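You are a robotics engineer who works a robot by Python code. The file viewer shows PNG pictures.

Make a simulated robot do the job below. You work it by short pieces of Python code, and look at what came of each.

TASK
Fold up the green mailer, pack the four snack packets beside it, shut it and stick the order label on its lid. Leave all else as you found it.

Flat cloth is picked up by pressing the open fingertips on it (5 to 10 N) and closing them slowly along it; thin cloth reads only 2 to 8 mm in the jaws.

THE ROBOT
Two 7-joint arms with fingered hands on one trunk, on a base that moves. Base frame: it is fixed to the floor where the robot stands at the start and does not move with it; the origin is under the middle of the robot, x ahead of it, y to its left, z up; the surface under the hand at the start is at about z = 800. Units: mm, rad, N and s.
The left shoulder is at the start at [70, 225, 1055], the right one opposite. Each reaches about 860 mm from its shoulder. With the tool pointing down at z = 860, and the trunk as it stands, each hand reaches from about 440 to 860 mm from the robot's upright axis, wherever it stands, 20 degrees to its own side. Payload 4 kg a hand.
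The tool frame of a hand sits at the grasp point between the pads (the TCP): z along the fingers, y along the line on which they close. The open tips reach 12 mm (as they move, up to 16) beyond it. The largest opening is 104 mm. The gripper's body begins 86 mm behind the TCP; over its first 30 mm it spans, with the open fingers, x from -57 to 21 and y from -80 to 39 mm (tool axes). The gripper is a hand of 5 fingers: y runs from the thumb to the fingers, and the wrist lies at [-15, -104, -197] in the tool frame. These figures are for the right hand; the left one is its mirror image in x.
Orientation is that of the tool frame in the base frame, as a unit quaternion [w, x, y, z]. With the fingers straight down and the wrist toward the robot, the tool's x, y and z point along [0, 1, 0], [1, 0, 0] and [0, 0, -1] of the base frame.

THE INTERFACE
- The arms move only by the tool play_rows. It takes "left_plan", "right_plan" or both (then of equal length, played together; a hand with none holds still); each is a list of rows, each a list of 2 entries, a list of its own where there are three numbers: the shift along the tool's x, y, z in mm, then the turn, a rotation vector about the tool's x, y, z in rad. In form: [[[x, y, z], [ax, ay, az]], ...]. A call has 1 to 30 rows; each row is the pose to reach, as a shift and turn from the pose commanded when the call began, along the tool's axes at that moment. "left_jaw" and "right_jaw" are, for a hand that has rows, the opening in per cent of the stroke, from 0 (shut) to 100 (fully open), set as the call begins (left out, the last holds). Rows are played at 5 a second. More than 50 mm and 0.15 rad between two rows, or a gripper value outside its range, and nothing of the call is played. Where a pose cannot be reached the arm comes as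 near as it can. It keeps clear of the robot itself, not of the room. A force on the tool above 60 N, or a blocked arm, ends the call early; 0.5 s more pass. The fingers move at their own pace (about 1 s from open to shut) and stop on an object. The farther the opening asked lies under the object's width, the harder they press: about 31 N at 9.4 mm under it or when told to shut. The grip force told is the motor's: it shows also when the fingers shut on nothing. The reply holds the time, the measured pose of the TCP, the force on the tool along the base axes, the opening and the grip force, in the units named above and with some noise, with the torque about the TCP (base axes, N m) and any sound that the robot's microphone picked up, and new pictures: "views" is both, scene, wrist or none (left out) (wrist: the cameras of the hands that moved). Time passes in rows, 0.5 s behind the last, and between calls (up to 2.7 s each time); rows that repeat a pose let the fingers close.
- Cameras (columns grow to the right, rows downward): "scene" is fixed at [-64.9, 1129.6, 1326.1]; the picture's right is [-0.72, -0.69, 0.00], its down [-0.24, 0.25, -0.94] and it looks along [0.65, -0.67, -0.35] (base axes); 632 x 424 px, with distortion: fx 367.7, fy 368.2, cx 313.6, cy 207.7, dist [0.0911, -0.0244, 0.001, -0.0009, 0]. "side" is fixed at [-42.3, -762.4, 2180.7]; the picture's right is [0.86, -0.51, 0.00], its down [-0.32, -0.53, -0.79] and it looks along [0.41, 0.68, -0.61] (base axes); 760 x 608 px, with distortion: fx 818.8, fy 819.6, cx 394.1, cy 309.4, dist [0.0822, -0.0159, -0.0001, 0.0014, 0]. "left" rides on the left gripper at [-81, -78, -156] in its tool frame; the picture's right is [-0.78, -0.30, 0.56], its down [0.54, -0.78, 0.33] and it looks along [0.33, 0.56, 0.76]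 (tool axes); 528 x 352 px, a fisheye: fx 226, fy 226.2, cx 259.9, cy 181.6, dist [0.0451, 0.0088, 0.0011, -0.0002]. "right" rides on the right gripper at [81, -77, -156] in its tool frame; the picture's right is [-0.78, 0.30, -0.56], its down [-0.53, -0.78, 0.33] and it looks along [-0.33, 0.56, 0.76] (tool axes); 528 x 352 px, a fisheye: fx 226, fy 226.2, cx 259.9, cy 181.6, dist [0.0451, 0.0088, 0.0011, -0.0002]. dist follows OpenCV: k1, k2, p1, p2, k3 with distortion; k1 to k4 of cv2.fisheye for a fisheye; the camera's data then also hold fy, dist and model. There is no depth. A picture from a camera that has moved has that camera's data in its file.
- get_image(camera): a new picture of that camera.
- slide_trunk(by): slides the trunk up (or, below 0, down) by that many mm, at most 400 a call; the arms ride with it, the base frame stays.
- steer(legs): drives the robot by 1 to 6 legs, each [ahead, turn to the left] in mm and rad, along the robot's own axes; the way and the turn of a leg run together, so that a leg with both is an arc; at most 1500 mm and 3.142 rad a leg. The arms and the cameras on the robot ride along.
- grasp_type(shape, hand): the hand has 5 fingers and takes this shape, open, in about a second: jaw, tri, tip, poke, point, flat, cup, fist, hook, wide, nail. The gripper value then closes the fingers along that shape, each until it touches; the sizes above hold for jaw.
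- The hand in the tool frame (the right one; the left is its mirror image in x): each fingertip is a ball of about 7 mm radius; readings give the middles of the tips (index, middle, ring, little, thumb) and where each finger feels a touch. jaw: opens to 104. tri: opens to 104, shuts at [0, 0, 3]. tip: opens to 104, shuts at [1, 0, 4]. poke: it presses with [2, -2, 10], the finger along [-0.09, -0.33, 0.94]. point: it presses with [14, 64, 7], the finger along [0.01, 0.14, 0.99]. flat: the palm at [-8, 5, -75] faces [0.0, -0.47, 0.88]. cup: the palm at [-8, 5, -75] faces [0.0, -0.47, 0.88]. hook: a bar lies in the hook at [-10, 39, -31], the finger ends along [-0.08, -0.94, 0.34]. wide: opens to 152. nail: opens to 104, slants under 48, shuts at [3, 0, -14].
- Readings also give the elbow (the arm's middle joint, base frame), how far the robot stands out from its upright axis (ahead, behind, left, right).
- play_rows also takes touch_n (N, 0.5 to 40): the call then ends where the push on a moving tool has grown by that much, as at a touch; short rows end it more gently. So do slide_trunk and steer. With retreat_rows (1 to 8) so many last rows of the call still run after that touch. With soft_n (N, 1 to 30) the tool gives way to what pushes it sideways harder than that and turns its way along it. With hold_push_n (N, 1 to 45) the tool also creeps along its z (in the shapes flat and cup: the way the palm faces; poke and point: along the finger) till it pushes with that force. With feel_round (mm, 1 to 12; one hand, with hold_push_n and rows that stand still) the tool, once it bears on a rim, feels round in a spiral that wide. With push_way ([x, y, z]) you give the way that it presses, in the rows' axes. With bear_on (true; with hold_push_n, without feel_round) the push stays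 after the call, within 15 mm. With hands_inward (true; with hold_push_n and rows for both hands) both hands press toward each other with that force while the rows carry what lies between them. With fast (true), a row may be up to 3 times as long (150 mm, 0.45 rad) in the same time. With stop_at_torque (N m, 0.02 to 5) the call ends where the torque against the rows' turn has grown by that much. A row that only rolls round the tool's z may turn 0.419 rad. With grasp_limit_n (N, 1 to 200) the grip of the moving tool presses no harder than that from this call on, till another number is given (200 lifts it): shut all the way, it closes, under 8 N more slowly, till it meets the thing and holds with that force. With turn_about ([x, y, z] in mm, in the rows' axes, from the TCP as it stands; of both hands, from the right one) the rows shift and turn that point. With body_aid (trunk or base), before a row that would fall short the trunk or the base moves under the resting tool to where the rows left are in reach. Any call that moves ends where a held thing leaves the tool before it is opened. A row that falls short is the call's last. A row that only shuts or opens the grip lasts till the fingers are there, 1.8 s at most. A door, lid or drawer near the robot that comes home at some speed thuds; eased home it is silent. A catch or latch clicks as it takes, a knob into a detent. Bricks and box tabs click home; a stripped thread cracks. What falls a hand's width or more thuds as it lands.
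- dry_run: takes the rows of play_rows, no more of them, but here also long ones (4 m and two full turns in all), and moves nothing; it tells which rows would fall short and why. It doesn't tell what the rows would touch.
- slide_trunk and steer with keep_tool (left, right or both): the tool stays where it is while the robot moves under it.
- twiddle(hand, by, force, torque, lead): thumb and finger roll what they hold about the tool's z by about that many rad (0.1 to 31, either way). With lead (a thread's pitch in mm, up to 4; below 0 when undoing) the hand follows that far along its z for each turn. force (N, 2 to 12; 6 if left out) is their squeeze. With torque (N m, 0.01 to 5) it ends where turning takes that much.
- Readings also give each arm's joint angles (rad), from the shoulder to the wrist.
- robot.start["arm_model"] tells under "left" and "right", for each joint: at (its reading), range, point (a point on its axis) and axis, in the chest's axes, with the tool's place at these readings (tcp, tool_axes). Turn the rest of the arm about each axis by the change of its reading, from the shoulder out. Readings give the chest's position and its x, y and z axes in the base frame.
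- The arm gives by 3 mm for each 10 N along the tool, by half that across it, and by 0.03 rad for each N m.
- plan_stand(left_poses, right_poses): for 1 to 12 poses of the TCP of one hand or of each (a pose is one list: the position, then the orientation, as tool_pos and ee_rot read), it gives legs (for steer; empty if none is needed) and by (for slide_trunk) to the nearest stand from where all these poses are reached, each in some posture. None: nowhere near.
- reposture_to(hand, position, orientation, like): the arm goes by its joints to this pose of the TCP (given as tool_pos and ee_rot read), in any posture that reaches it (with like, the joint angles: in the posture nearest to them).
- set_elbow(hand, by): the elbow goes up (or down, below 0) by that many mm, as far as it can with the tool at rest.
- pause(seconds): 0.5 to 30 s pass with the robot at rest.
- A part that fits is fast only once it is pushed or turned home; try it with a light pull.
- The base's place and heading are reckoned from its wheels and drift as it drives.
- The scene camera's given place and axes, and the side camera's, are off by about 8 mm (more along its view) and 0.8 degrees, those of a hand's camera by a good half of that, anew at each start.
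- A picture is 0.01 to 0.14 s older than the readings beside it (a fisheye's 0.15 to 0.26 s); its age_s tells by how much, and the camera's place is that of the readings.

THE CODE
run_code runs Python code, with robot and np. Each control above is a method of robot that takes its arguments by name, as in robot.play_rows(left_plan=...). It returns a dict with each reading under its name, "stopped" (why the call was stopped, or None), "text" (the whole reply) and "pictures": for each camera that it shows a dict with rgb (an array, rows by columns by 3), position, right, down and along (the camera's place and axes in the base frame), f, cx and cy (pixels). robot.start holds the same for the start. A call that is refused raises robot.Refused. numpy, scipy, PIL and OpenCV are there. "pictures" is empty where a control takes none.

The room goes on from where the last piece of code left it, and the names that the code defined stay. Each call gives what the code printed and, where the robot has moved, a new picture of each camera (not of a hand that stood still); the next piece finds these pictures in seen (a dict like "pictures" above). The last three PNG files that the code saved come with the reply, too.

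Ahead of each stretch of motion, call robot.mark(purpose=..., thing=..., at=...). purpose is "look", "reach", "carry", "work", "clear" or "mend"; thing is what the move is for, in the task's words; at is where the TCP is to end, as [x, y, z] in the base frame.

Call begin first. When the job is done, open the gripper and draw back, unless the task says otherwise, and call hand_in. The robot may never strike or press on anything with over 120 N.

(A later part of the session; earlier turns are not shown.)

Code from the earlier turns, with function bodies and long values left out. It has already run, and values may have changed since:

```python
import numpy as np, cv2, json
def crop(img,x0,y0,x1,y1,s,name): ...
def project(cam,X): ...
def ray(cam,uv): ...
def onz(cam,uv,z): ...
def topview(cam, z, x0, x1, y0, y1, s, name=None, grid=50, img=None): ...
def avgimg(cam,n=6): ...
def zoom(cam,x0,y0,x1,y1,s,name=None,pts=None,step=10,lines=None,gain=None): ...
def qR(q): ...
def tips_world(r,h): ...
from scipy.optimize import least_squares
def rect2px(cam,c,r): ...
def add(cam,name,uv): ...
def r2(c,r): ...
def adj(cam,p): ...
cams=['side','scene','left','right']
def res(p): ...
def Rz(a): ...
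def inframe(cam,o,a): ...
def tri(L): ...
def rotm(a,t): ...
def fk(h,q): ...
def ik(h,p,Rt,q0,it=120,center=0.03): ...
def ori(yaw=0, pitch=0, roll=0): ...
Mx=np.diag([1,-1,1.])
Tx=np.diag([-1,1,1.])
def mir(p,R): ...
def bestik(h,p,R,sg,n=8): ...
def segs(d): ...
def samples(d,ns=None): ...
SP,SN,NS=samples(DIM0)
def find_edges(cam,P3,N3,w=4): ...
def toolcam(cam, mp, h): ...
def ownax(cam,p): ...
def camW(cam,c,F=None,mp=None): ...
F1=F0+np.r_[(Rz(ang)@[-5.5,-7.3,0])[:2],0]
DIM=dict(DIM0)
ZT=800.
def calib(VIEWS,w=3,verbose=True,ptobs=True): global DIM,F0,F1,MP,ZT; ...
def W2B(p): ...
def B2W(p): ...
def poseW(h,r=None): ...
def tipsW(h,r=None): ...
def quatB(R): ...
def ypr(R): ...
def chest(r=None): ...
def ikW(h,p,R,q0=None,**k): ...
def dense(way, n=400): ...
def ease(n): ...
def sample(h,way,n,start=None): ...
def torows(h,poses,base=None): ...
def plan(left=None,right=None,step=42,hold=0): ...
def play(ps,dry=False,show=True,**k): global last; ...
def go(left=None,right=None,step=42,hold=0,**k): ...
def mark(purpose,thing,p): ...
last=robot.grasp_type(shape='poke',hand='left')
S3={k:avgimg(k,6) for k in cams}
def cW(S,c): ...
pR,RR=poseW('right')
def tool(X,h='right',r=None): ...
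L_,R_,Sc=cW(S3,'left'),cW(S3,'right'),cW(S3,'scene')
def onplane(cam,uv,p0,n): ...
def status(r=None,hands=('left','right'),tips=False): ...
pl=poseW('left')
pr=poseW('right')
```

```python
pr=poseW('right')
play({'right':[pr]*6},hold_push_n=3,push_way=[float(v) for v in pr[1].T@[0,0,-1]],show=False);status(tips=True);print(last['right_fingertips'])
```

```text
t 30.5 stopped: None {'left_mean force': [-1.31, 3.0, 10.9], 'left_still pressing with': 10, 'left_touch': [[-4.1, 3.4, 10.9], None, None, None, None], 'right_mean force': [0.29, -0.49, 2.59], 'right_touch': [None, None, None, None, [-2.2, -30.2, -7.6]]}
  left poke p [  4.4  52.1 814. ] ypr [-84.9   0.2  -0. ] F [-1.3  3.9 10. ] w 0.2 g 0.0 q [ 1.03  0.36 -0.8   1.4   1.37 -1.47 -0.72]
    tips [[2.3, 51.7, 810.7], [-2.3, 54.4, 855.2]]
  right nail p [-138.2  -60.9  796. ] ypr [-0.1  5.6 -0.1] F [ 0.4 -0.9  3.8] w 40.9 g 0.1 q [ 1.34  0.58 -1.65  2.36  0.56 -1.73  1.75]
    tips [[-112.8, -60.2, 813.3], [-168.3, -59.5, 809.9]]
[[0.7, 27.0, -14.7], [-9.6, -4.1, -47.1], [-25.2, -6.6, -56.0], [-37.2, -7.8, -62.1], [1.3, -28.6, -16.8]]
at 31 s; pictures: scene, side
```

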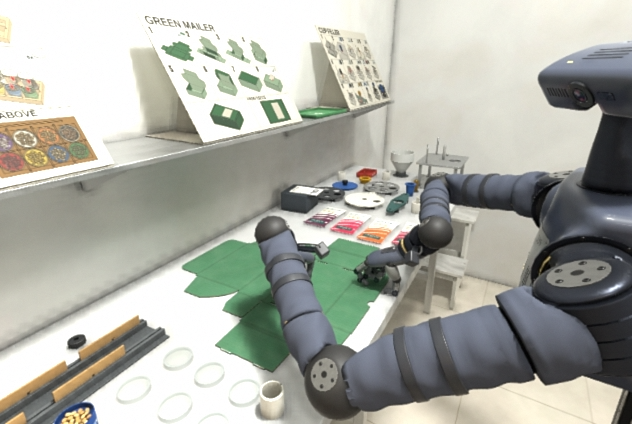

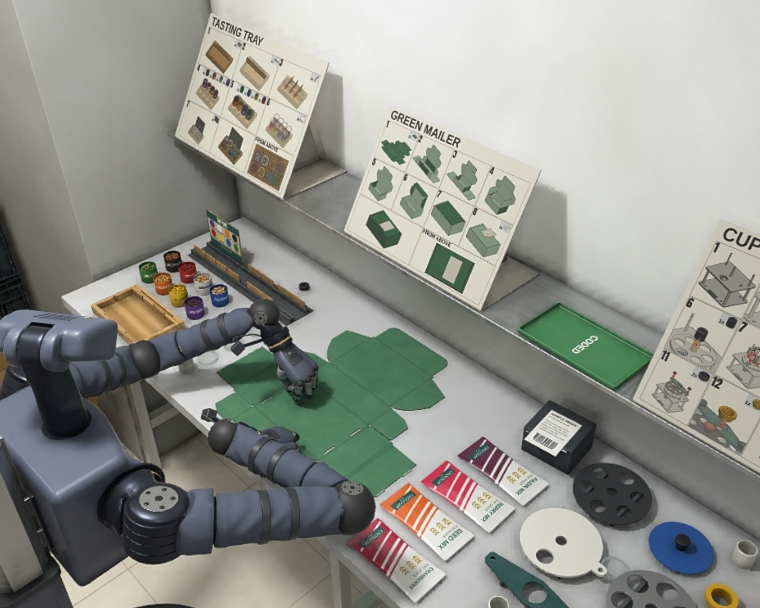

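```python
S={k:avgimg(k,8) for k in('left','right')}
T=tipsW('right');edge=np.array([[-155.6,y,801.5] for y in np.linspace(-118,-12,20)])
zoom(S['left'],340,10,410,70,12,'a.png',project(cW(S,'left'),T),gain=.6,lines=[project(cW(S,'left'),edge)])
zoom(S['right'],230,215,300,290,10,'b.png',project(cW(S,'right'),T),gain=.6,lines=[project(cW(S,'right'),edge)]);
print(robot.get_image(camera='left')['text'])
```

```text
taken
at 31 s; pictures: a.png, b.png
```

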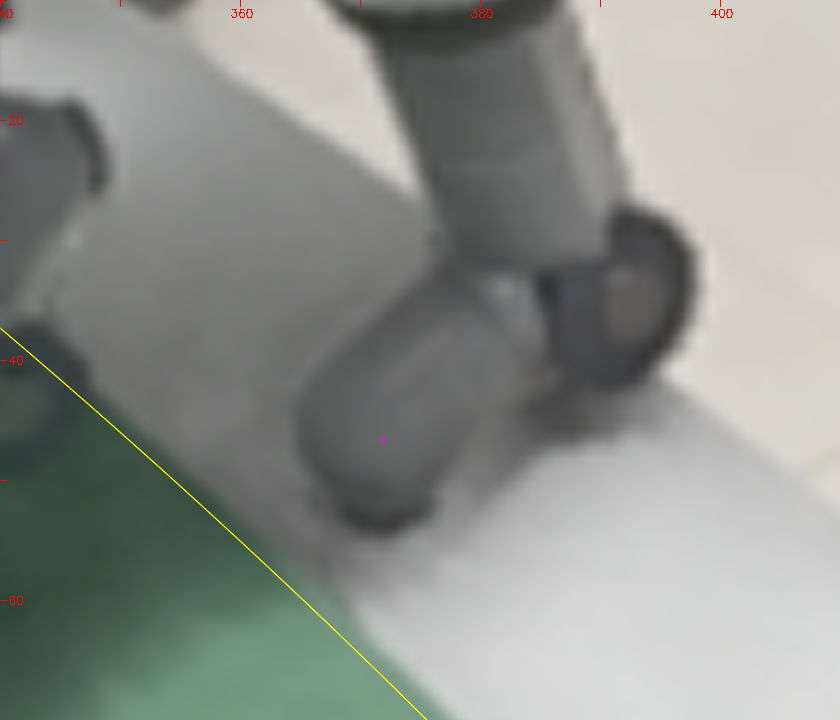

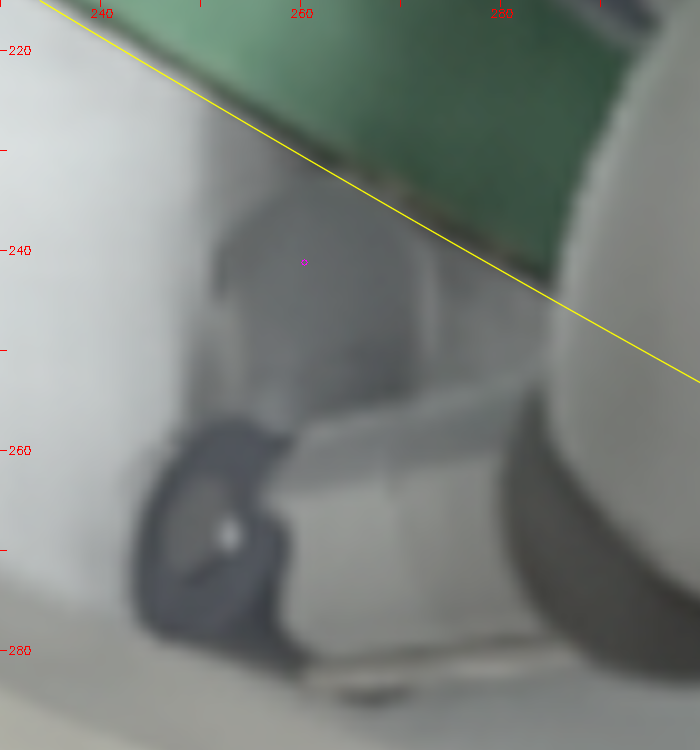

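```python
mark('work','front wall of the green mailer',[-126,-60,796])
p,R=poseW('right')
play({'right':[(p+[d,0,0],R) for d in (3,6,8.5,10.5,12,12,12)]},touch_n=7,show=False);status(tips=True);print(last['right_fingertips'])
S={k:avgimg(k,6) for k in('left','right')}
T=tipsW('right')
zoom(S['left'],330,15,400,75,10,'a.png',project(cW(S,'left'),T),gain=.6,lines=[project(cW(S,'left'),edge)])
zoom(S['right'],220,205,310,290,8,'b.png',project(cW(S,'right'),T),gain=.6,lines=[project(cW(S,'right'),edge)]);
```

```text
t 32.2 stopped: None {'left_mean force': [-0.39, 2.29, 10.37], 'left_still pressing with': 10, 'left_touch': [[-3.7, 8.0, 11.3], None, None, None, None], 'right_mean force': [-4.32, -0.96, 3.63], 'right_touch': [None, None, None, None, [-2.1, -27.1, -6.5]]}
  left poke p [  4.1  50.4 815.3] ypr [-84.8   0.6   0.4] F [ 1.5  1.4 10.7] w 0.2 g 0.0 q [ 1.02  0.36 -0.8   1.4   1.37 -1.46 -0.72]
    tips [[2.4, 45.7, 811.1], [-2.9, 53.0, 856.4]]
  right nail p [-130.1  -60.2  796.1] ypr [ 0.   5.7 -0.2] F [-5.8 -0.3  3.5] w 40.4 g 0.2 q [ 1.34  0.58 -1.64  2.33  0.57 -1.7   1.72]
    tips [[-104.7, -59.5, 813.4], [-160.3, -58.5, 807.9]]
[[0.7, 27.0, -14.7], [-9.6, -4.1, -47.1], [-25.2, -6.6, -56.0], [-37.2, -7.8, -62.1], [1.7, -28.8, -14.7]]
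at 32 s; pictures: scene, right, side, a.png, b.png
```

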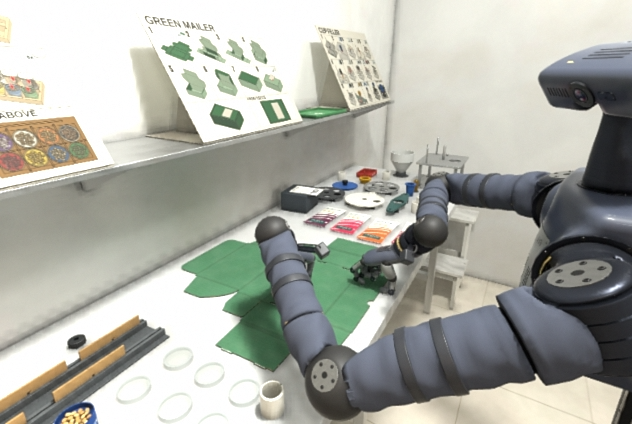

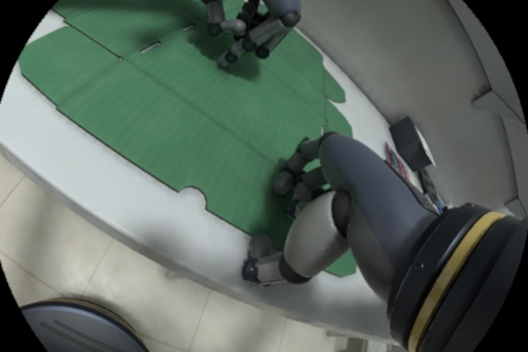

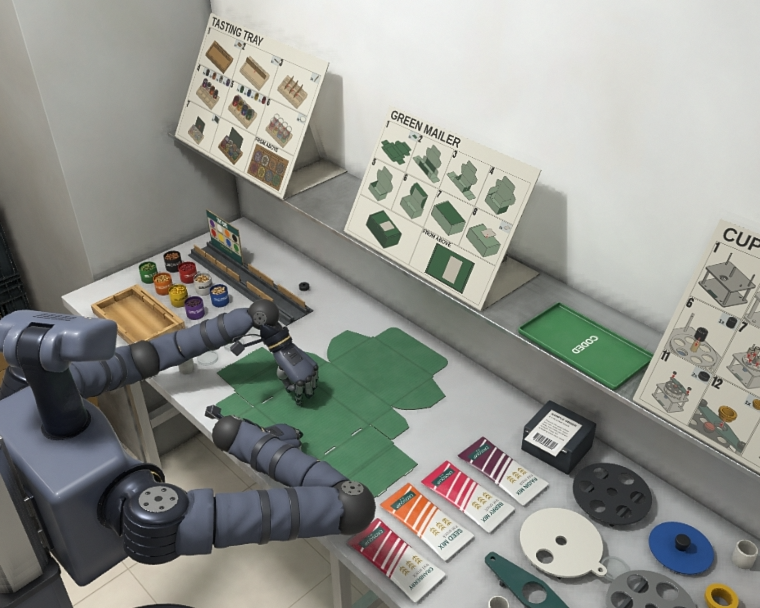

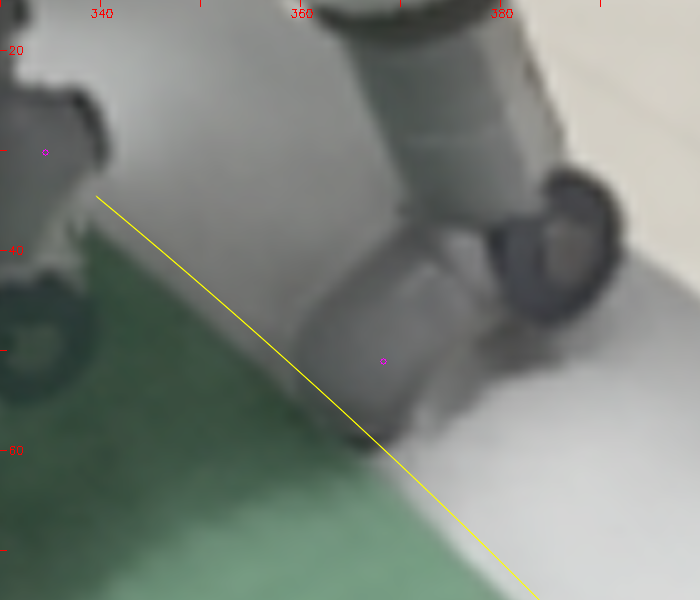

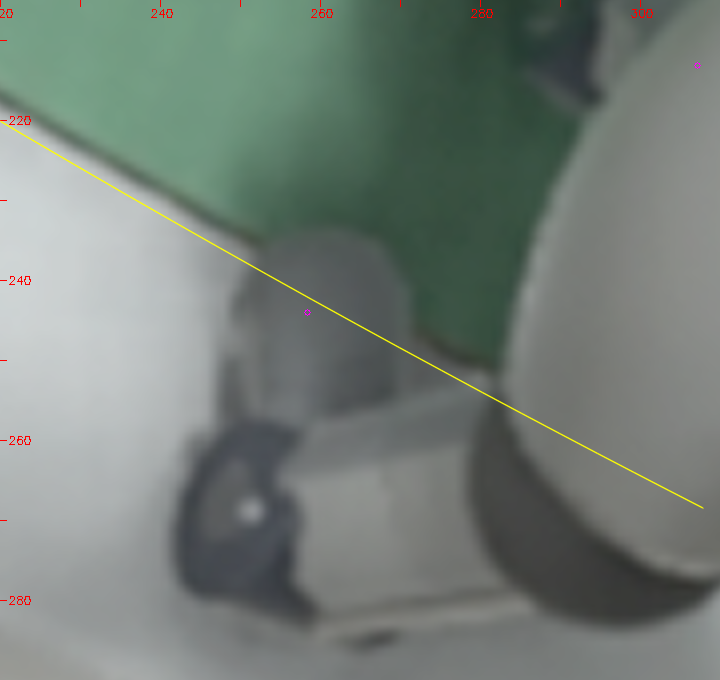

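```python
BP=np.zeros(3)
def bx(P,bp=None):
    bp=BP if bp is None else bp
    return np.asarray(P,float)@Rz(bp[2]).T+[bp[0],bp[1],0]
def fitblank(S,mask=None,w=3,bp=None,its=2,quiet=False):
    bp=(BP if bp is None else bp).copy();sp,sn,_=samples(DIM,NS)
    if mask is not None: k=mask(sp);sp=sp[k];sn=sn[k]
    P3=np.c_[sp,np.full(len(sp),ZT)];N3=np.c_[sn,np.zeros(len(sp))]
    for it in range(its):
        E={c:find_edges(cW(S,c),bx(P3,bp),N3@Rz(bp[2]).T,w) for c in S}
        E={c:[np.array([a[i] for a in e]) for i in range(3)] for c,e in E.items() if len(e)>5}
        f=lambda b:np.concatenate([((project(cW(S,c),bx(P3[e[0]],b))-e[1])*e[2]).sum(1) for c,e in E.items()])
        s=least_squares(f,bp,loss='soft_l1',f_scale=.3,x_scale=[1,1,.005]);bp=s.x
    if not quiet: print({c:len(e[0]) for c,e in E.items()},'bp',bp[:2].round(1),'yaw',np.degrees(bp[2]).round(2),'rms',s.fun.std().round(2))
    return bp
S={k:avgimg(k,6) for k in cams}
for c in cams: fitblank({c:S[c]},w=4)
BP=fitblank({c:S[c] for c in('side','scene')},w=4)
print(last['left_fingertips'],last['right_moment'],last['left_moment'])
print([robot.get_image(camera='right')['pictures']['right']['position'] for i in range(3)])
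```

```text
{'side': 117} bp [ 1.6 -1.1] yaw 0.47 rms 0.11
{'scene': 131} bp [ 1.6 -1.2] yaw 0.48 rms 0.33
{'left': 62} bp [ 2.  -3.2] yaw 0.65 rms 0.33
{'right': 71} bp [0.9 0.3] yaw 0.35 rms 0.26
{'side': 117, 'scene': 131} bp [ 1.6 -1.2] yaw 0.47 rms 0.25
[[-2.1, 4.5, 4.2], [9.2, -3.9, -47.0], [25.2, -6.9, -55.2], [36.5, -7.7, -61.9], [-6.5, -2.7, -41.2]] [-0.04, 0.06, 0.0] [-0.05, 0.03, -0.01]
[array([271.5, 492.8, 941.8]), array([271.5, 492.8, 941.8]), array([271.5, 492.8, 941.8])]
at 32 s; pictures: none, as the robot has not moved
```

```python
mark('work','front wall of the green mailer',[-125,-60,815])
p,R=poseW('right')
play({'right':[(p+d,R) for d in np.array([[0.3,0,2.5],[0.6,0,5],[1,0,8],[1.5,0,11],[2.2,0,14],[3,0,17],[3,0,17],[3,0,17]])]},show=False);status(tips=True);print(last['right_fingertips'])
S={k:avgimg(k,6) for k in('left','right')}
T=tipsW('right')
zoom(S['left'],300,0,440,130,6,'a.png',project(cW(S,'left'),T),gain=.6,lines=[project(cW(S,'left'),bx(edge))]);
```

```text
t 34.4 stopped: None {'left_mean force': [1.59, 0.68, 10.13], 'left_still pressing with': 10, 'left_touch': [[-3.9, 8.1, 11.0], None, None, None, None], 'right_mean force': [-0.19, -0.15, 0.57]}
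  left poke p [  4.5  50.1 812.9] ypr [-84.7   0.6   0.4] F [ 2.7 -0.4  9.9] w 0.2 g 0.0 q [ 1.02  0.36 -0.8   1.41  1.37 -1.46 -0.72]
    tips [[3.1, 46.8, 808.7], [-2.5, 52.6, 854.0]]
  right nail p [-124.8  -60.8  811.3] ypr [-0.1  5.9 -0.1] F [-0.4 -0.3 -0.8] w 40.3 g 0.1 q [ 1.37  0.59 -1.6   2.33  0.61 -1.71  1.7 ]
    tips [[-99.5, -60.2, 828.7], [-154.7, -59.6, 823.5]]
[[0.7, 27.0, -14.7], [-9.6, -4.1, -47.1], [-25.2, -6.6, -56.0], [-37.2, -7.8, -62.1], [1.1, -28.5, -15.2]]
at 34 s; pictures: scene, right, side, a.png
```

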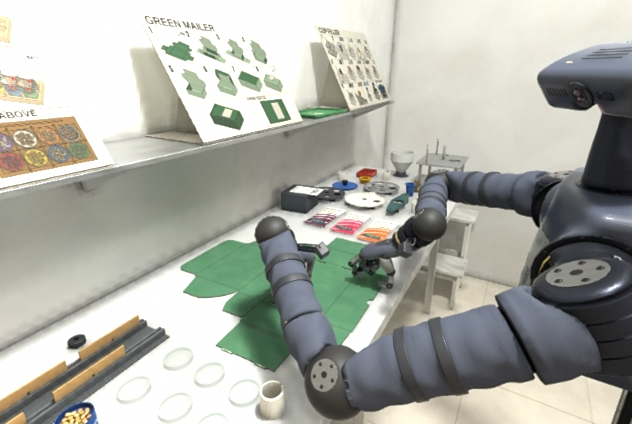

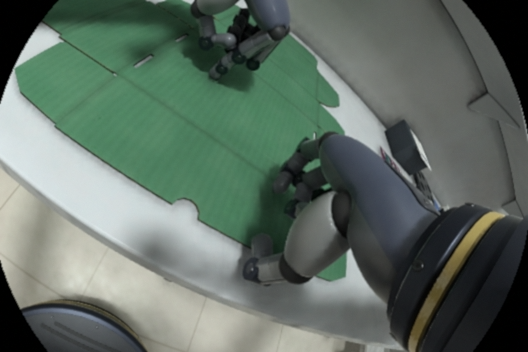

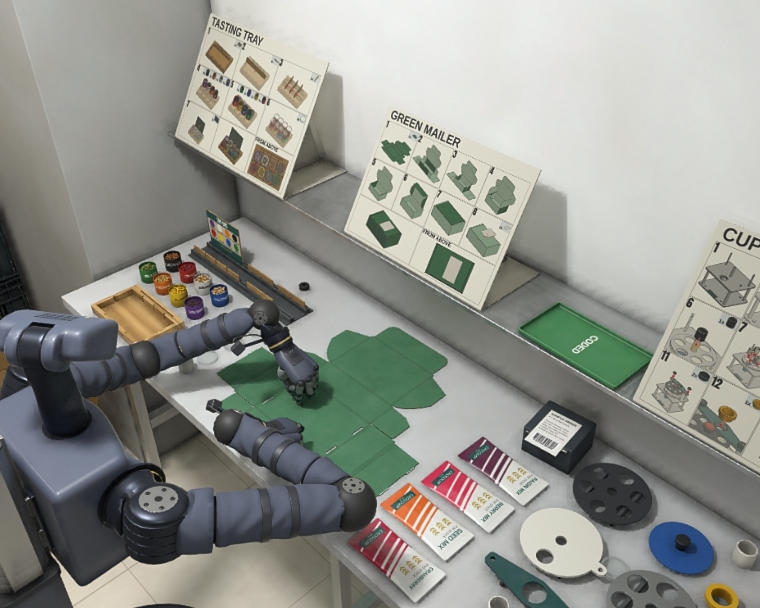

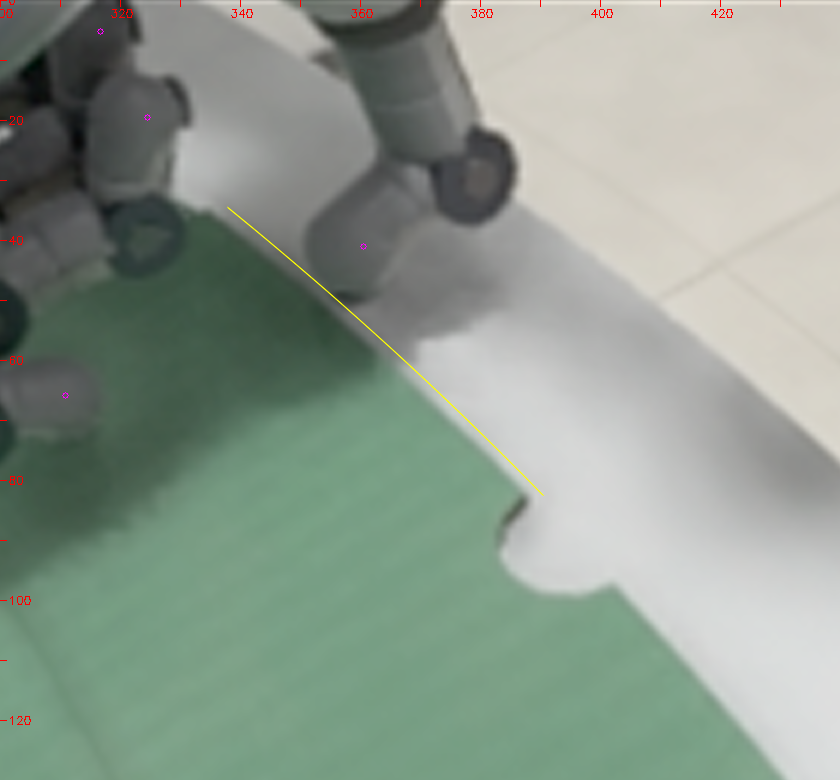

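```python
S={k:avgimg(k,8) for k in cams}
nf=lambda sp: sp[:,0]>-80
for c in cams: fitblank({c:S[c]},w=5,mask=nf,its=3)
BP=fitblank({c:S[c] for c in('side','scene')},w=5,mask=nf,its=3)
e2=np.array([[-155.6,y,801.5] for y in np.linspace(-118,118,30)])
zoom(S['right'],140,170,300,295,6,'a.png',project(cW(S,'right'),T),gain=.6,lines=[project(cW(S,'right'),bx(e2))])
zoom(S['left'],345,25,385,60,20,'b.png',gain=.5);
```

```text
{'side': 109} bp [ 3.2 -1.6] yaw 0.96 rms 0.21
{'scene': 104} bp [ 3.2 -1.6] yaw 0.97 rms 0.32
{'left': 34} bp [ 4.8 -1.8] yaw 0.83 rms 0.13
{'right': 32} bp [ 6. -5.] yaw 1.47 rms 0.4
{'side': 109, 'scene': 103} bp [ 3.2 -1.6] yaw 0.96 rms 0.17
at 34 s; pictures: a.png, b.png
```

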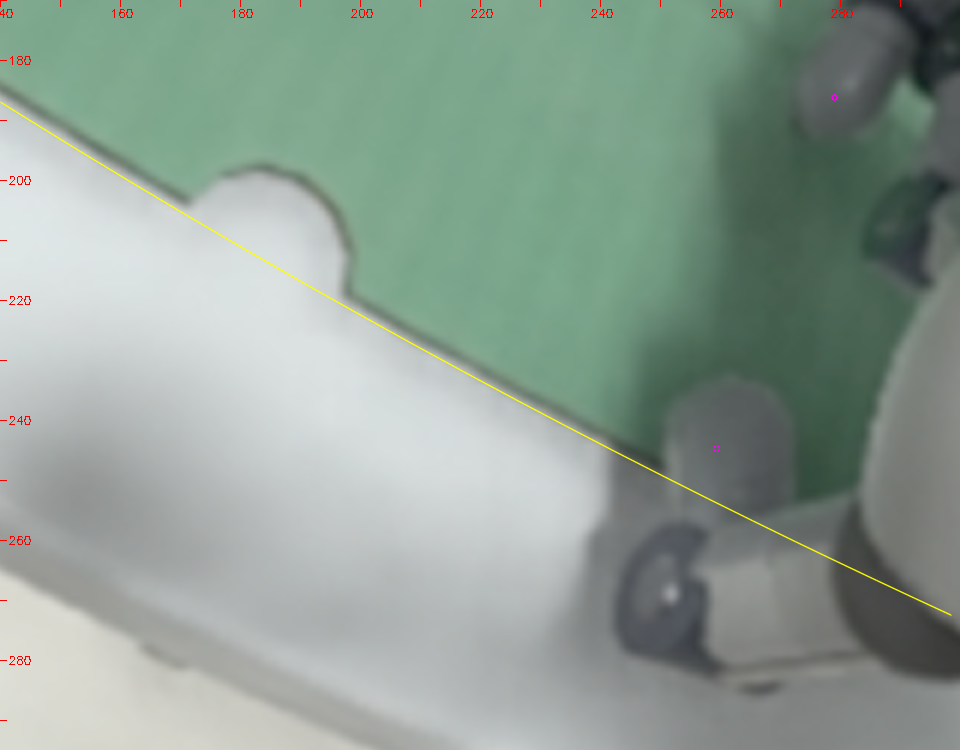

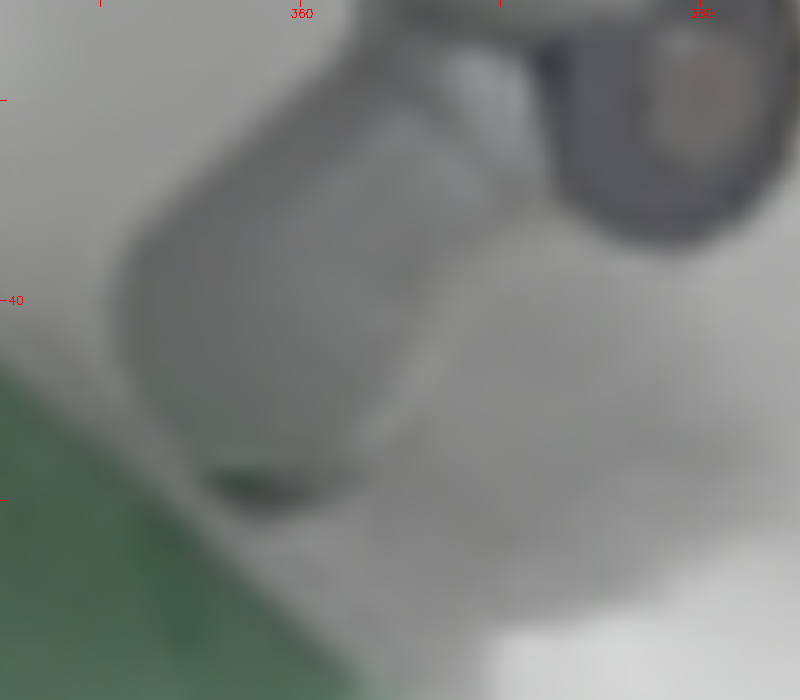

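```python
def oriP(roll,tilt=0,yaw=0,h='right'):
    # finger along +Y (right hand), tilted down by tilt; roll 0 = palm up, 90 = handshake; yaw<0 turns the finger away from the robot
    R=np.array([[1,0,0],[0,0,1],[0,-1,0.]])
    R=Rz(np.radians(yaw))@rotm([1,0,0],-np.radians(tilt))@R@rotm([0,0,1],-np.radians(roll))
    return R if h=='right' else Mx@R@Tx
print(oriP(0),oriP(90))
PTIP=np.array([14,63,0.])
def at(tip,R,off=PTIP): return (np.array(tip,float)-R@off,R)
q=last['right_joint angles']
for n,tip,R in [('pre',[140,-230,900],oriP(30,15)),('under',[140,-105,812],oriP(15,8)),('45',[125,-105,840],oriP(35,8)),('90',[86,-105,862],oriP(60,8)),('125',[48,-105,858],oriP(70,8)),('earB',[90,-165,840],oriP(60,30)),('earB2',[30,-105,840],oriP(60,30)),('earF',[-90,-165,840],oriP(60,30)),('front',[-140,-105,785],oriP(60,10)),('frontup',[-40,-105,855],oriP(50,10)),('side',[-60,-260,785],oriP(45,10)),('sideup',[-20,-128,940],oriP(45,10))]:
    p,R=at(tip,R);q,e,m,pts=ikW('right',p,R,q);print('%-8s'%n,p.round(),q.round(2),round(e,1),round(m,2),'elb',pts[3].round(),'wr',pts[5].round())
q=last['left_joint angles']
for n,p,R in [('hold',[5,10,812],ori(-20,35)),('seesaw',[-68,10,805],ori(-20,35))]:
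    q,e,m,pts=ikW('left',p,R,q);print('%-8s'%n,q.round(2),round(e,1),round(m,2),'elb',pts[3].round(),'wr',pts[5].round())
# table edge in W
S={k:avgimg(k,4) for k in cams}
topview(cW(S,'side'),800,-260,260,-520,520,1.2,'a.png');
```

```text
[[ 1.  0.  0.]
 [ 0.  0.  1.]
 [ 0. -1.  0.]] [[ 0.  1.  0.]
 [ 0.  0.  1.]
 [ 1. -0.  0.]]
pre      [  96. -218.  946.] [ 1.3   0.85 -1.01  1.22  1.85 -1.29  1.55] 0.0 0.72 elb [-263. -456. 1004.] wr [  31. -387. 1077.]
under    [110. -97. 869.] [ 1.18  0.58 -1.01  1.1   1.8  -1.24  1.77] 0.0 0.77 elb [-221. -386.  958.] wr [  69. -279.  992.]
45       [ 77. -99. 883.] [ 1.01  0.73 -0.9   1.46  1.67 -1.01  1.68] 0.0 1.0 elb [-264. -428.  931.] wr [   5. -284.  987.]
90       [  24. -102.  881.] [ 0.73  0.87 -0.76  1.77  1.55 -0.67  1.42] 0.0 0.74 elb [-328. -465.  900.] wr [ -74. -292.  948.]
125      [ -16. -104.  866.] [ 0.53  0.93 -0.68  1.9   1.53 -0.51  1.25] 0.0 0.61 elb [-369. -479.  885.] wr [-119. -296.  915.]
earB     [  28. -155.  857.] [ 0.85  0.94 -0.81  1.78  1.34 -0.95  1.45] 0.0 0.74 elb [-322. -478.  930.] wr [ -70. -306.  989.]
earB2    [-32. -95. 857.] [ 0.8   0.93 -0.83  2.04  1.1  -0.98  1.77] 0.0 0.47 elb [-327. -475.  919.] wr [-130. -246.  989.]
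earF     [-152. -155.  857.] [ 0.47  1.43 -0.7   2.42  1.14 -0.68  1.86] 0.0 0.09 elb [-445. -547. 1010.] wr [-250. -306.  989.]
front    [-202. -102.  804.] [-0.12  1.25 -0.54  2.4   0.79 -0.29  1.98] 0.0 0.11 elb [-482. -532.  940.] wr [-300. -289.  877.]
frontup  [ -97. -100.  884.] [ 0.49  1.09 -0.61  2.22  1.34 -0.75  1.89] 0.0 0.29 elb [-395. -509.  920.] wr [-187. -284.  973.]
side     [-114. -254.  819.] [-0.21  1.4  -0.12  1.97  2.16 -0.65  1.02] 0.0 0.55 elb [-479. -547.  994.] wr [-199. -437.  916.]
sideup   [ -74. -122.  974.] [ 0.75  1.08 -0.53  2.14  1.58 -1.03  1.96] 0.0 0.37 elb [-361. -507.  947.] wr [-159. -305. 1071.]
hold     [ 0.45  0.29 -0.75  2.01 -0.09 -1.01  0.61] 0.0 0.5 elb [-347.  311.  774.] wr [-177.   92.  914.]
seesaw   [ 0.32  0.35 -0.83  2.22 -0.23 -1.11  0.69] 0.0 0.29 elb [-389.  329.  761.] wr [-250.   92.  907.]
at 34 s; pictures: a.png
```

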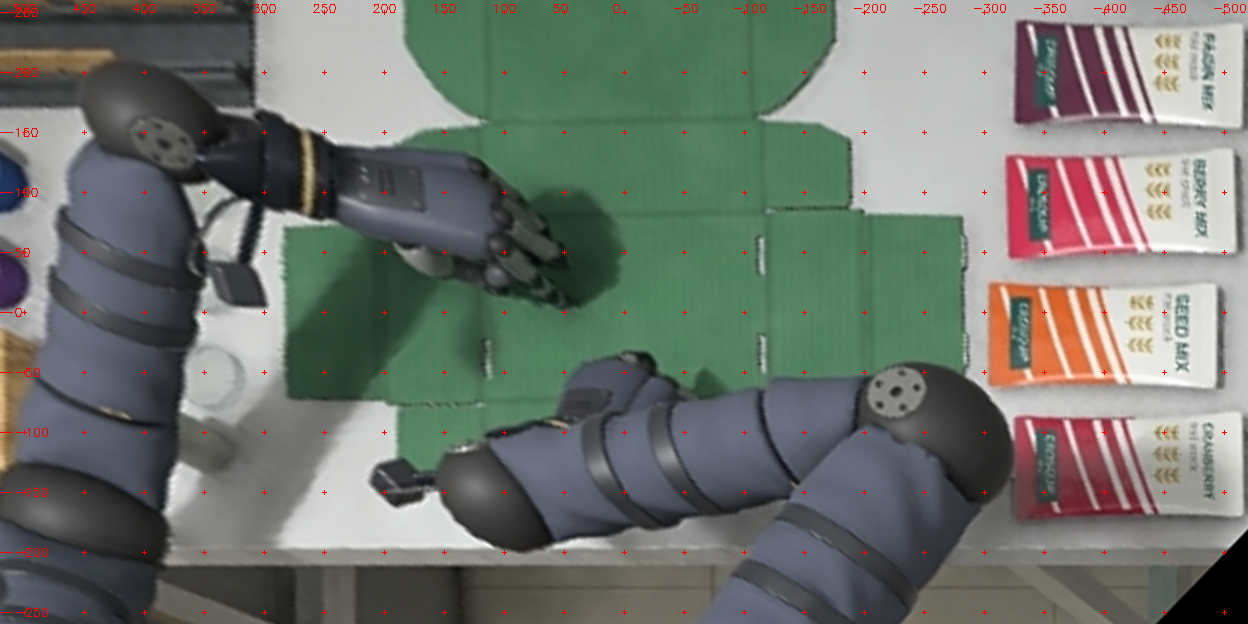

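```python
mark('mend','green mailer',[8,8,813])
ps=plan(left=[([5,48,835],ori(-80,3)),([7,25,845],ori(-50,18)),([8,8,818],ori(-20,35))],
        right=[([-110,-90,860],ori(5,0)),at([140,-235,890],oriP(25,15))],step=42)
d=play(ps,dry=True)
for h in ps:
    q=last[h+'_joint angles']
    for p,R in ps[h][::2]+[ps[h][-1]]:
        q,e,m,pts=ikW(h,p,R,q,it=40,center=0.005);cam=p+R@[81 if h=='right' else -81,-77,-156]
        print(h,p.round(),q.round(2),round(e,1),'wr',pts[5].round(),'cam',cam.round())
```

```text
18 rows: every row is in reach
left fingertips at the last pose, as now bent (base frame): [[503.0, 533.0, 811.0], [469.0, 548.0, 849.0], [464.0, 564.0, 854.0], [461.0, 577.0, 859.0], [472.0, 532.0, 845.0]]
right fingertips at the last pose, as now bent (base frame): [[662.0, 317.0, 920.0], [646.0, 287.0, 951.0], [633.0, 273.0, 950.0], [624.0, 264.0, 947.0], [636.0, 323.0, 968.0]]
left [  5.  49. 824.] [ 1.03  0.37 -0.81  1.43  1.38 -1.45 -0.67] 0.0 wr [   5.  160. 1019.] cam [-86. 120. 978.]
left [  5.  45. 838.] [ 1.01  0.41 -0.79  1.52  1.35 -1.37 -0.52] 0.0 wr [ -11.  167. 1025.] cam [-96. 113. 987.]
left [  6.  39. 842.] [ 0.96  0.44 -0.77  1.62  1.27 -1.27 -0.36] 0.0 wr [ -32.  169. 1020.] cam [-107.  101.  984.]
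left [  7.  32. 844.] [ 0.91  0.47 -0.77  1.72  1.15 -1.17 -0.18] 0.0 wr [ -55.  166. 1012.] cam [-120.   86.  978.]
left [  7.  26. 845.] [ 0.85  0.48 -0.77  1.81  0.98 -1.1   0.01] 0.0 wr [ -80.  159. 1002.] cam [-131.   69.  971.]
left [  7.  21. 843.] [ 0.79  0.47 -0.77  1.89  0.77 -1.06  0.2 ] 0.0 wr [-104.  149.  989.] cam [-141.   51.  961.]
left [  8.  16. 838.] [ 0.7   0.44 -0.77  1.96  0.51 -1.04  0.37] 0.0 wr [-129.  134.  971.] cam [-151.   31.  946.]
left [  8.  12. 830.] [ 0.6   0.38 -0.77  2.    0.23 -1.04  0.51] 0.0 wr [-152.  114.  948.] cam [-158.    9.  926.]
left [  8.   9. 820.] [ 0.51  0.31 -0.77  2.01 -0.02 -1.03  0.62] 0.0 wr [-170.   95.  925.] cam [-162.  -11.  906.]
left [  8.   8. 818.] [ 0.49  0.3  -0.77  2.01 -0.08 -1.03  0.64] 0.0 wr [-174.   90.  920.] cam [-163.  -16.  902.]
right [-121.  -70.  829.] [ 1.42  0.64 -1.57  2.33  0.71 -1.66  1.64] 0.0 wr [-238.  -89. 1018.] cam [-211.    8.  979.]
right [ -90. -114.  879.] [ 1.54  0.8  -1.44  2.19  1.1  -1.51  1.32] 0.0 wr [-172. -141. 1085.] cam [-157.  -42. 1044.]
right [ -49. -156.  907.] [ 1.57  0.87 -1.37  1.9   1.41 -1.45  1.08] 0.0 wr [ -92. -205. 1121.] cam [ -77. -103. 1089.]
right [ -15. -183.  922.] [ 1.56  0.88 -1.33  1.66  1.59 -1.45  1.  ] 0.0 wr [ -37. -260. 1131.] cam [ -12. -156. 1112.]
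right [  13. -200.  930.] [ 1.54  0.87 -1.3   1.47  1.71 -1.45  1.01] 0.0 wr [  -0. -304. 1128.] cam [  39. -204. 1120.]
right [  37. -211.  935.] [ 1.52  0.86 -1.28  1.32  1.81 -1.44  1.08] 0.0 wr [  23. -338. 1118.] cam [  79. -246. 1119.]
right [  60. -217.  938.] [ 1.49  0.85 -1.26  1.22  1.88 -1.41  1.2 ] 0.0 wr [  36. -364. 1105.] cam [ 108. -284. 1111.]
right [  80. -221.  939.] [ 1.45  0.84 -1.24  1.16  1.93 -1.36  1.35] 0.0 wr [  42. -380. 1091.] cam [ 129. -316. 1098.]
right [  97. -222.  939.] [ 1.42  0.85 -1.22  1.15  1.97 -1.3   1.51] 0.0 wr [  43. -388. 1079.] cam [ 140. -341. 1084.]
right [ 101. -222.  939.] [ 1.41  0.85 -1.21  1.15  1.97 -1.28  1.55] 0.0 wr [  43. -389. 1076.] cam [ 142. -346. 1080.]
at 34 s; pictures: scene, side
```

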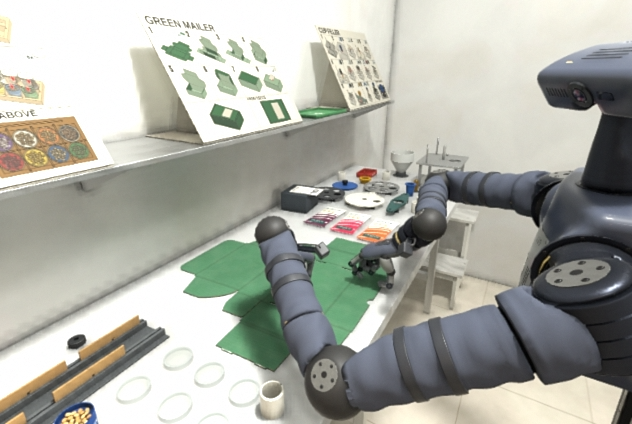

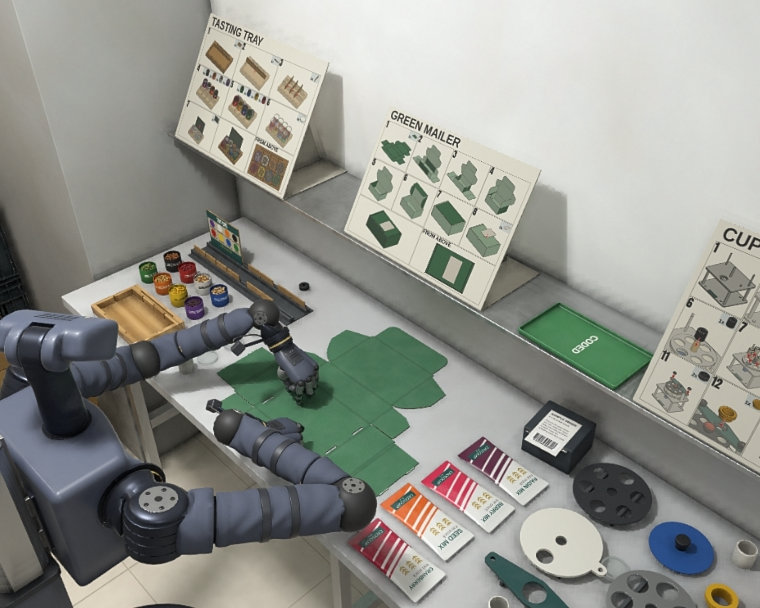

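```python
play(ps)
last=robot.grasp_type(shape='point',hand='right');print(last['right_fingertips'],last['left_fingertips'])
pl=poseW('left');print(tipsW('left')[0])
dz=802+7-tipsW('left')[0][2]
play({'left':[(pl[0]+[0,0,min(dz,0)*.6],pl[1])]*5},hold_push_n=6,push_way=[float(v) for v in pl[1].T@[0,0,-1]],bear_on=True,show=False);status(tips=True);print(last['left_fingertips'])
```

```text
t 38.6 stopped: None 
  left poke p [  7.8   9.  811.6] ypr [-20.6  34.6   0.6] F [-0.3 -0.4 -0.2] w 0.2 g 0.1 q [ 0.42  0.24 -0.7   2.01 -0.08 -1.03  0.52]
  right nail p [ 101.8 -223.5  938.8] ypr [-29.2 -61.   57.4] F [-0.8  0.5  1.1] w 40.3 g 0.0 q [ 1.37  0.84 -1.13  1.14  1.92 -1.32  1.56]
[[14.5, 65.9, -2.1], [-9.6, -7.2, -56.1], [-24.6, -10.3, -57.1], [-38.0, -9.5, -61.1], [19.0, 33.4, -27.2]] [[-2.0, -0.3, 3.3], [9.2, -3.9, -47.0], [25.2, -6.9, -55.2], [36.5, -7.7, -61.9], [-6.5, -2.7, -41.2]]
[  8.705   6.92  808.596]
t 41.7 stopped: None {'left_mean force': [-0.46, 0.19, 3.82], 'left_still pressing with': 6, 'left_touch': [[-2.9, 1.5, 9.2], None, None, None, None], 'right_mean force': [0.05, 0.08, 0.2]}
  left poke p [  5.7   7.9 810.1] ypr [-20.5  34.8   0.5] F [-1.6  0.5  5.4] w 0.2 g 0.1 q [ 0.41  0.24 -0.7   2.   -0.08 -1.01  0.52]
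    tips [[7.8, 5.1, 809.0], [-20.8, 10.5, 842.3]]
  right point p [ 101.1 -222.5  938.8] ypr [-29.2 -61.   57.4] F [-0.  -0.9 -0.2] w 0.0 g 0.1 q [ 1.37  0.84 -1.13  1.14  1.92 -1.32  1.56]
    tips [[140.7, -235.9, 890.0], [129.3, -253.6, 925.5]]
[[-1.9, 1.8, 2.6], [9.2, -3.9, -47.0], [25.2, -6.9, -55.2], [36.5, -7.7, -61.9], [-6.5, -2.7, -41.2]]
at 42 s; pictures: scene, right, left, side
```

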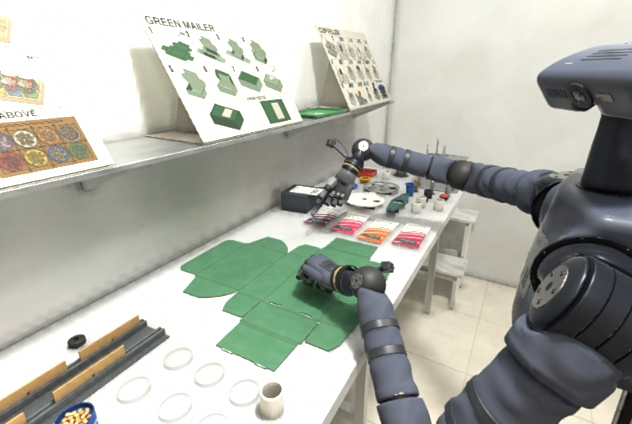

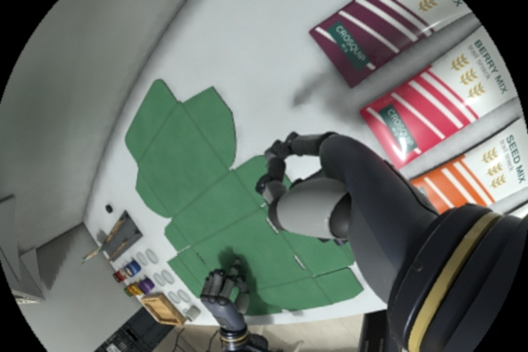

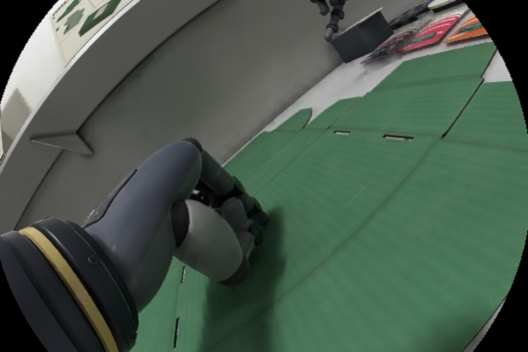

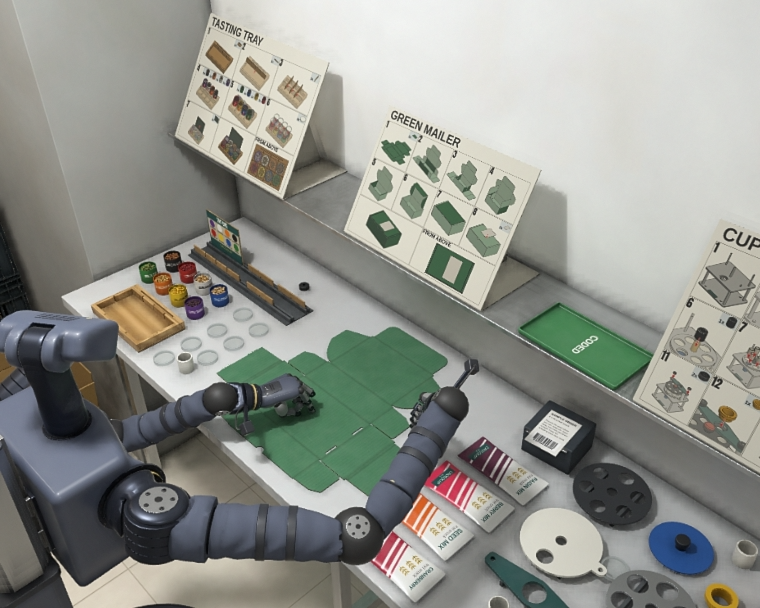

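```python
Spre={k:avgimg(k,4) for k in cams};rpre=last
BP=fitblank({c:Spre[c] for c in('side','scene')})
mark('carry','green mailer',[-158,4,810])
last=robot.steer(legs=[[-164,0]]);status(tips=True);print(last['robot x, y, heading'],B2W(last['chest position']))
```

```text
{'side': 147, 'scene': 168} bp [ 3.2 -1.6] yaw 0.94 rms 0.13
t 43.8 stopped: None {'left_touch': [[-3.5, -2.1, 8.1], None, None, None, None]}
  left poke p [-161.6    4.   810.4] ypr [-20.7  34.8   0.5] F [-0.3 -0.9  7. ] w 0.2 g 0.0 q [ 0.41  0.24 -0.7   2.   -0.08 -1.01  0.52]
    tips [[-162.9, 0.9, 807.4], [-188.1, 6.6, 842.6]]
  right point p [ -66.9 -225.3  939.6] ypr [-29.2 -60.9  57.6] F [ 0.   0.5 -0.5] w 0.0 g 0.1 q [ 1.37  0.84 -1.13  1.14  1.91 -1.32  1.56]
    tips [[-27.2, -238.8, 890.9], [-38.8, -256.4, 926.4]]
[-219.2, 349.8, 0.256] [-731.031   -2.04  1054.7  ]
at 44 s; pictures: scene, right, left, side
```

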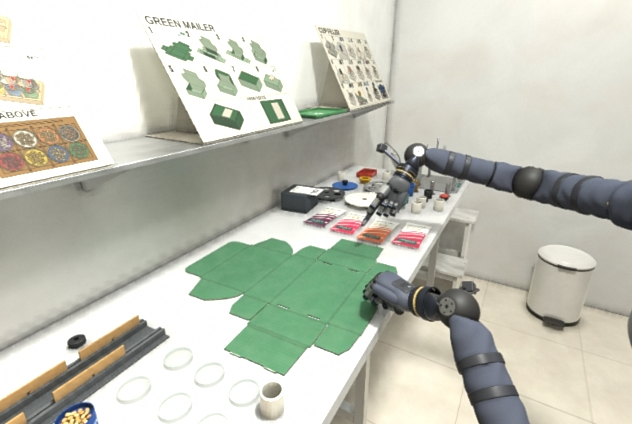

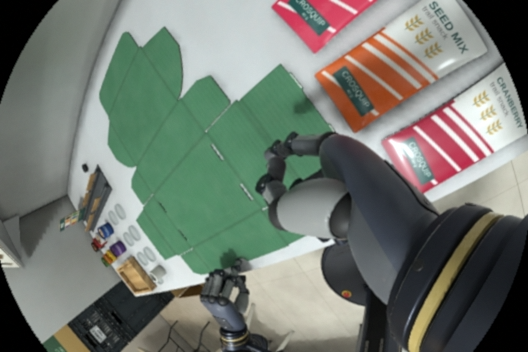

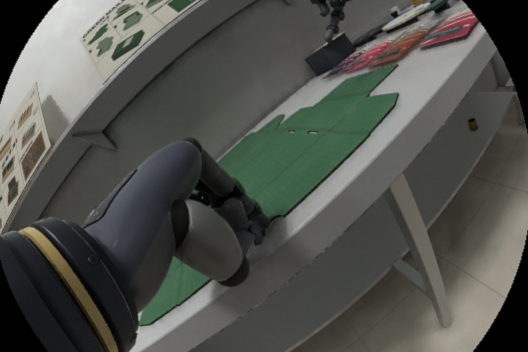

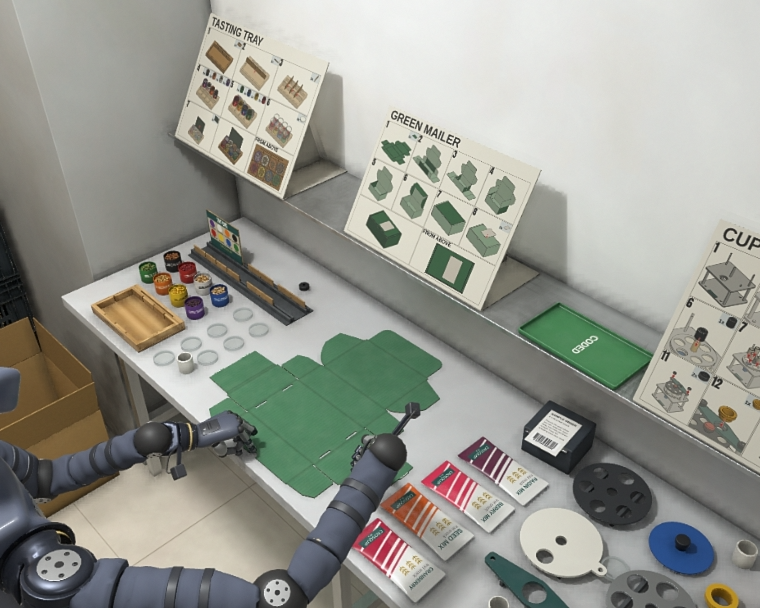

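```python
S={k:avgimg(k,6) for k in cams}
BP=fitblank({'side':S['side']},bp=np.array([-20,-2,0.017]),w=7,its=4)
BP=fitblank({c:S[c] for c in('side','scene')},w=2)
b=fitblank({'right':S['right']},w=4,its=3)
print(last['left_fingertips'])
topview(cW(S,'side'),800,-260,400,-400,400,1.3,'a.png');
```

```text
{'side': 156} bp [-16.7  -2. ] yaw 1.25 rms 0.12
{'side': 160, 'scene': 182} bp [-16.6  -2.1] yaw 1.28 rms 0.13
{'right': 173} bp [-14.3  -2.9] yaw 0.91 rms 0.35
[[-3.3, -1.8, 2.4], [9.2, -3.9, -47.0], [25.2, -6.9, -55.2], [36.5, -7.7, -61.9], [-6.5, -2.7, -41.2]]
at 44 s; pictures: a.png
```

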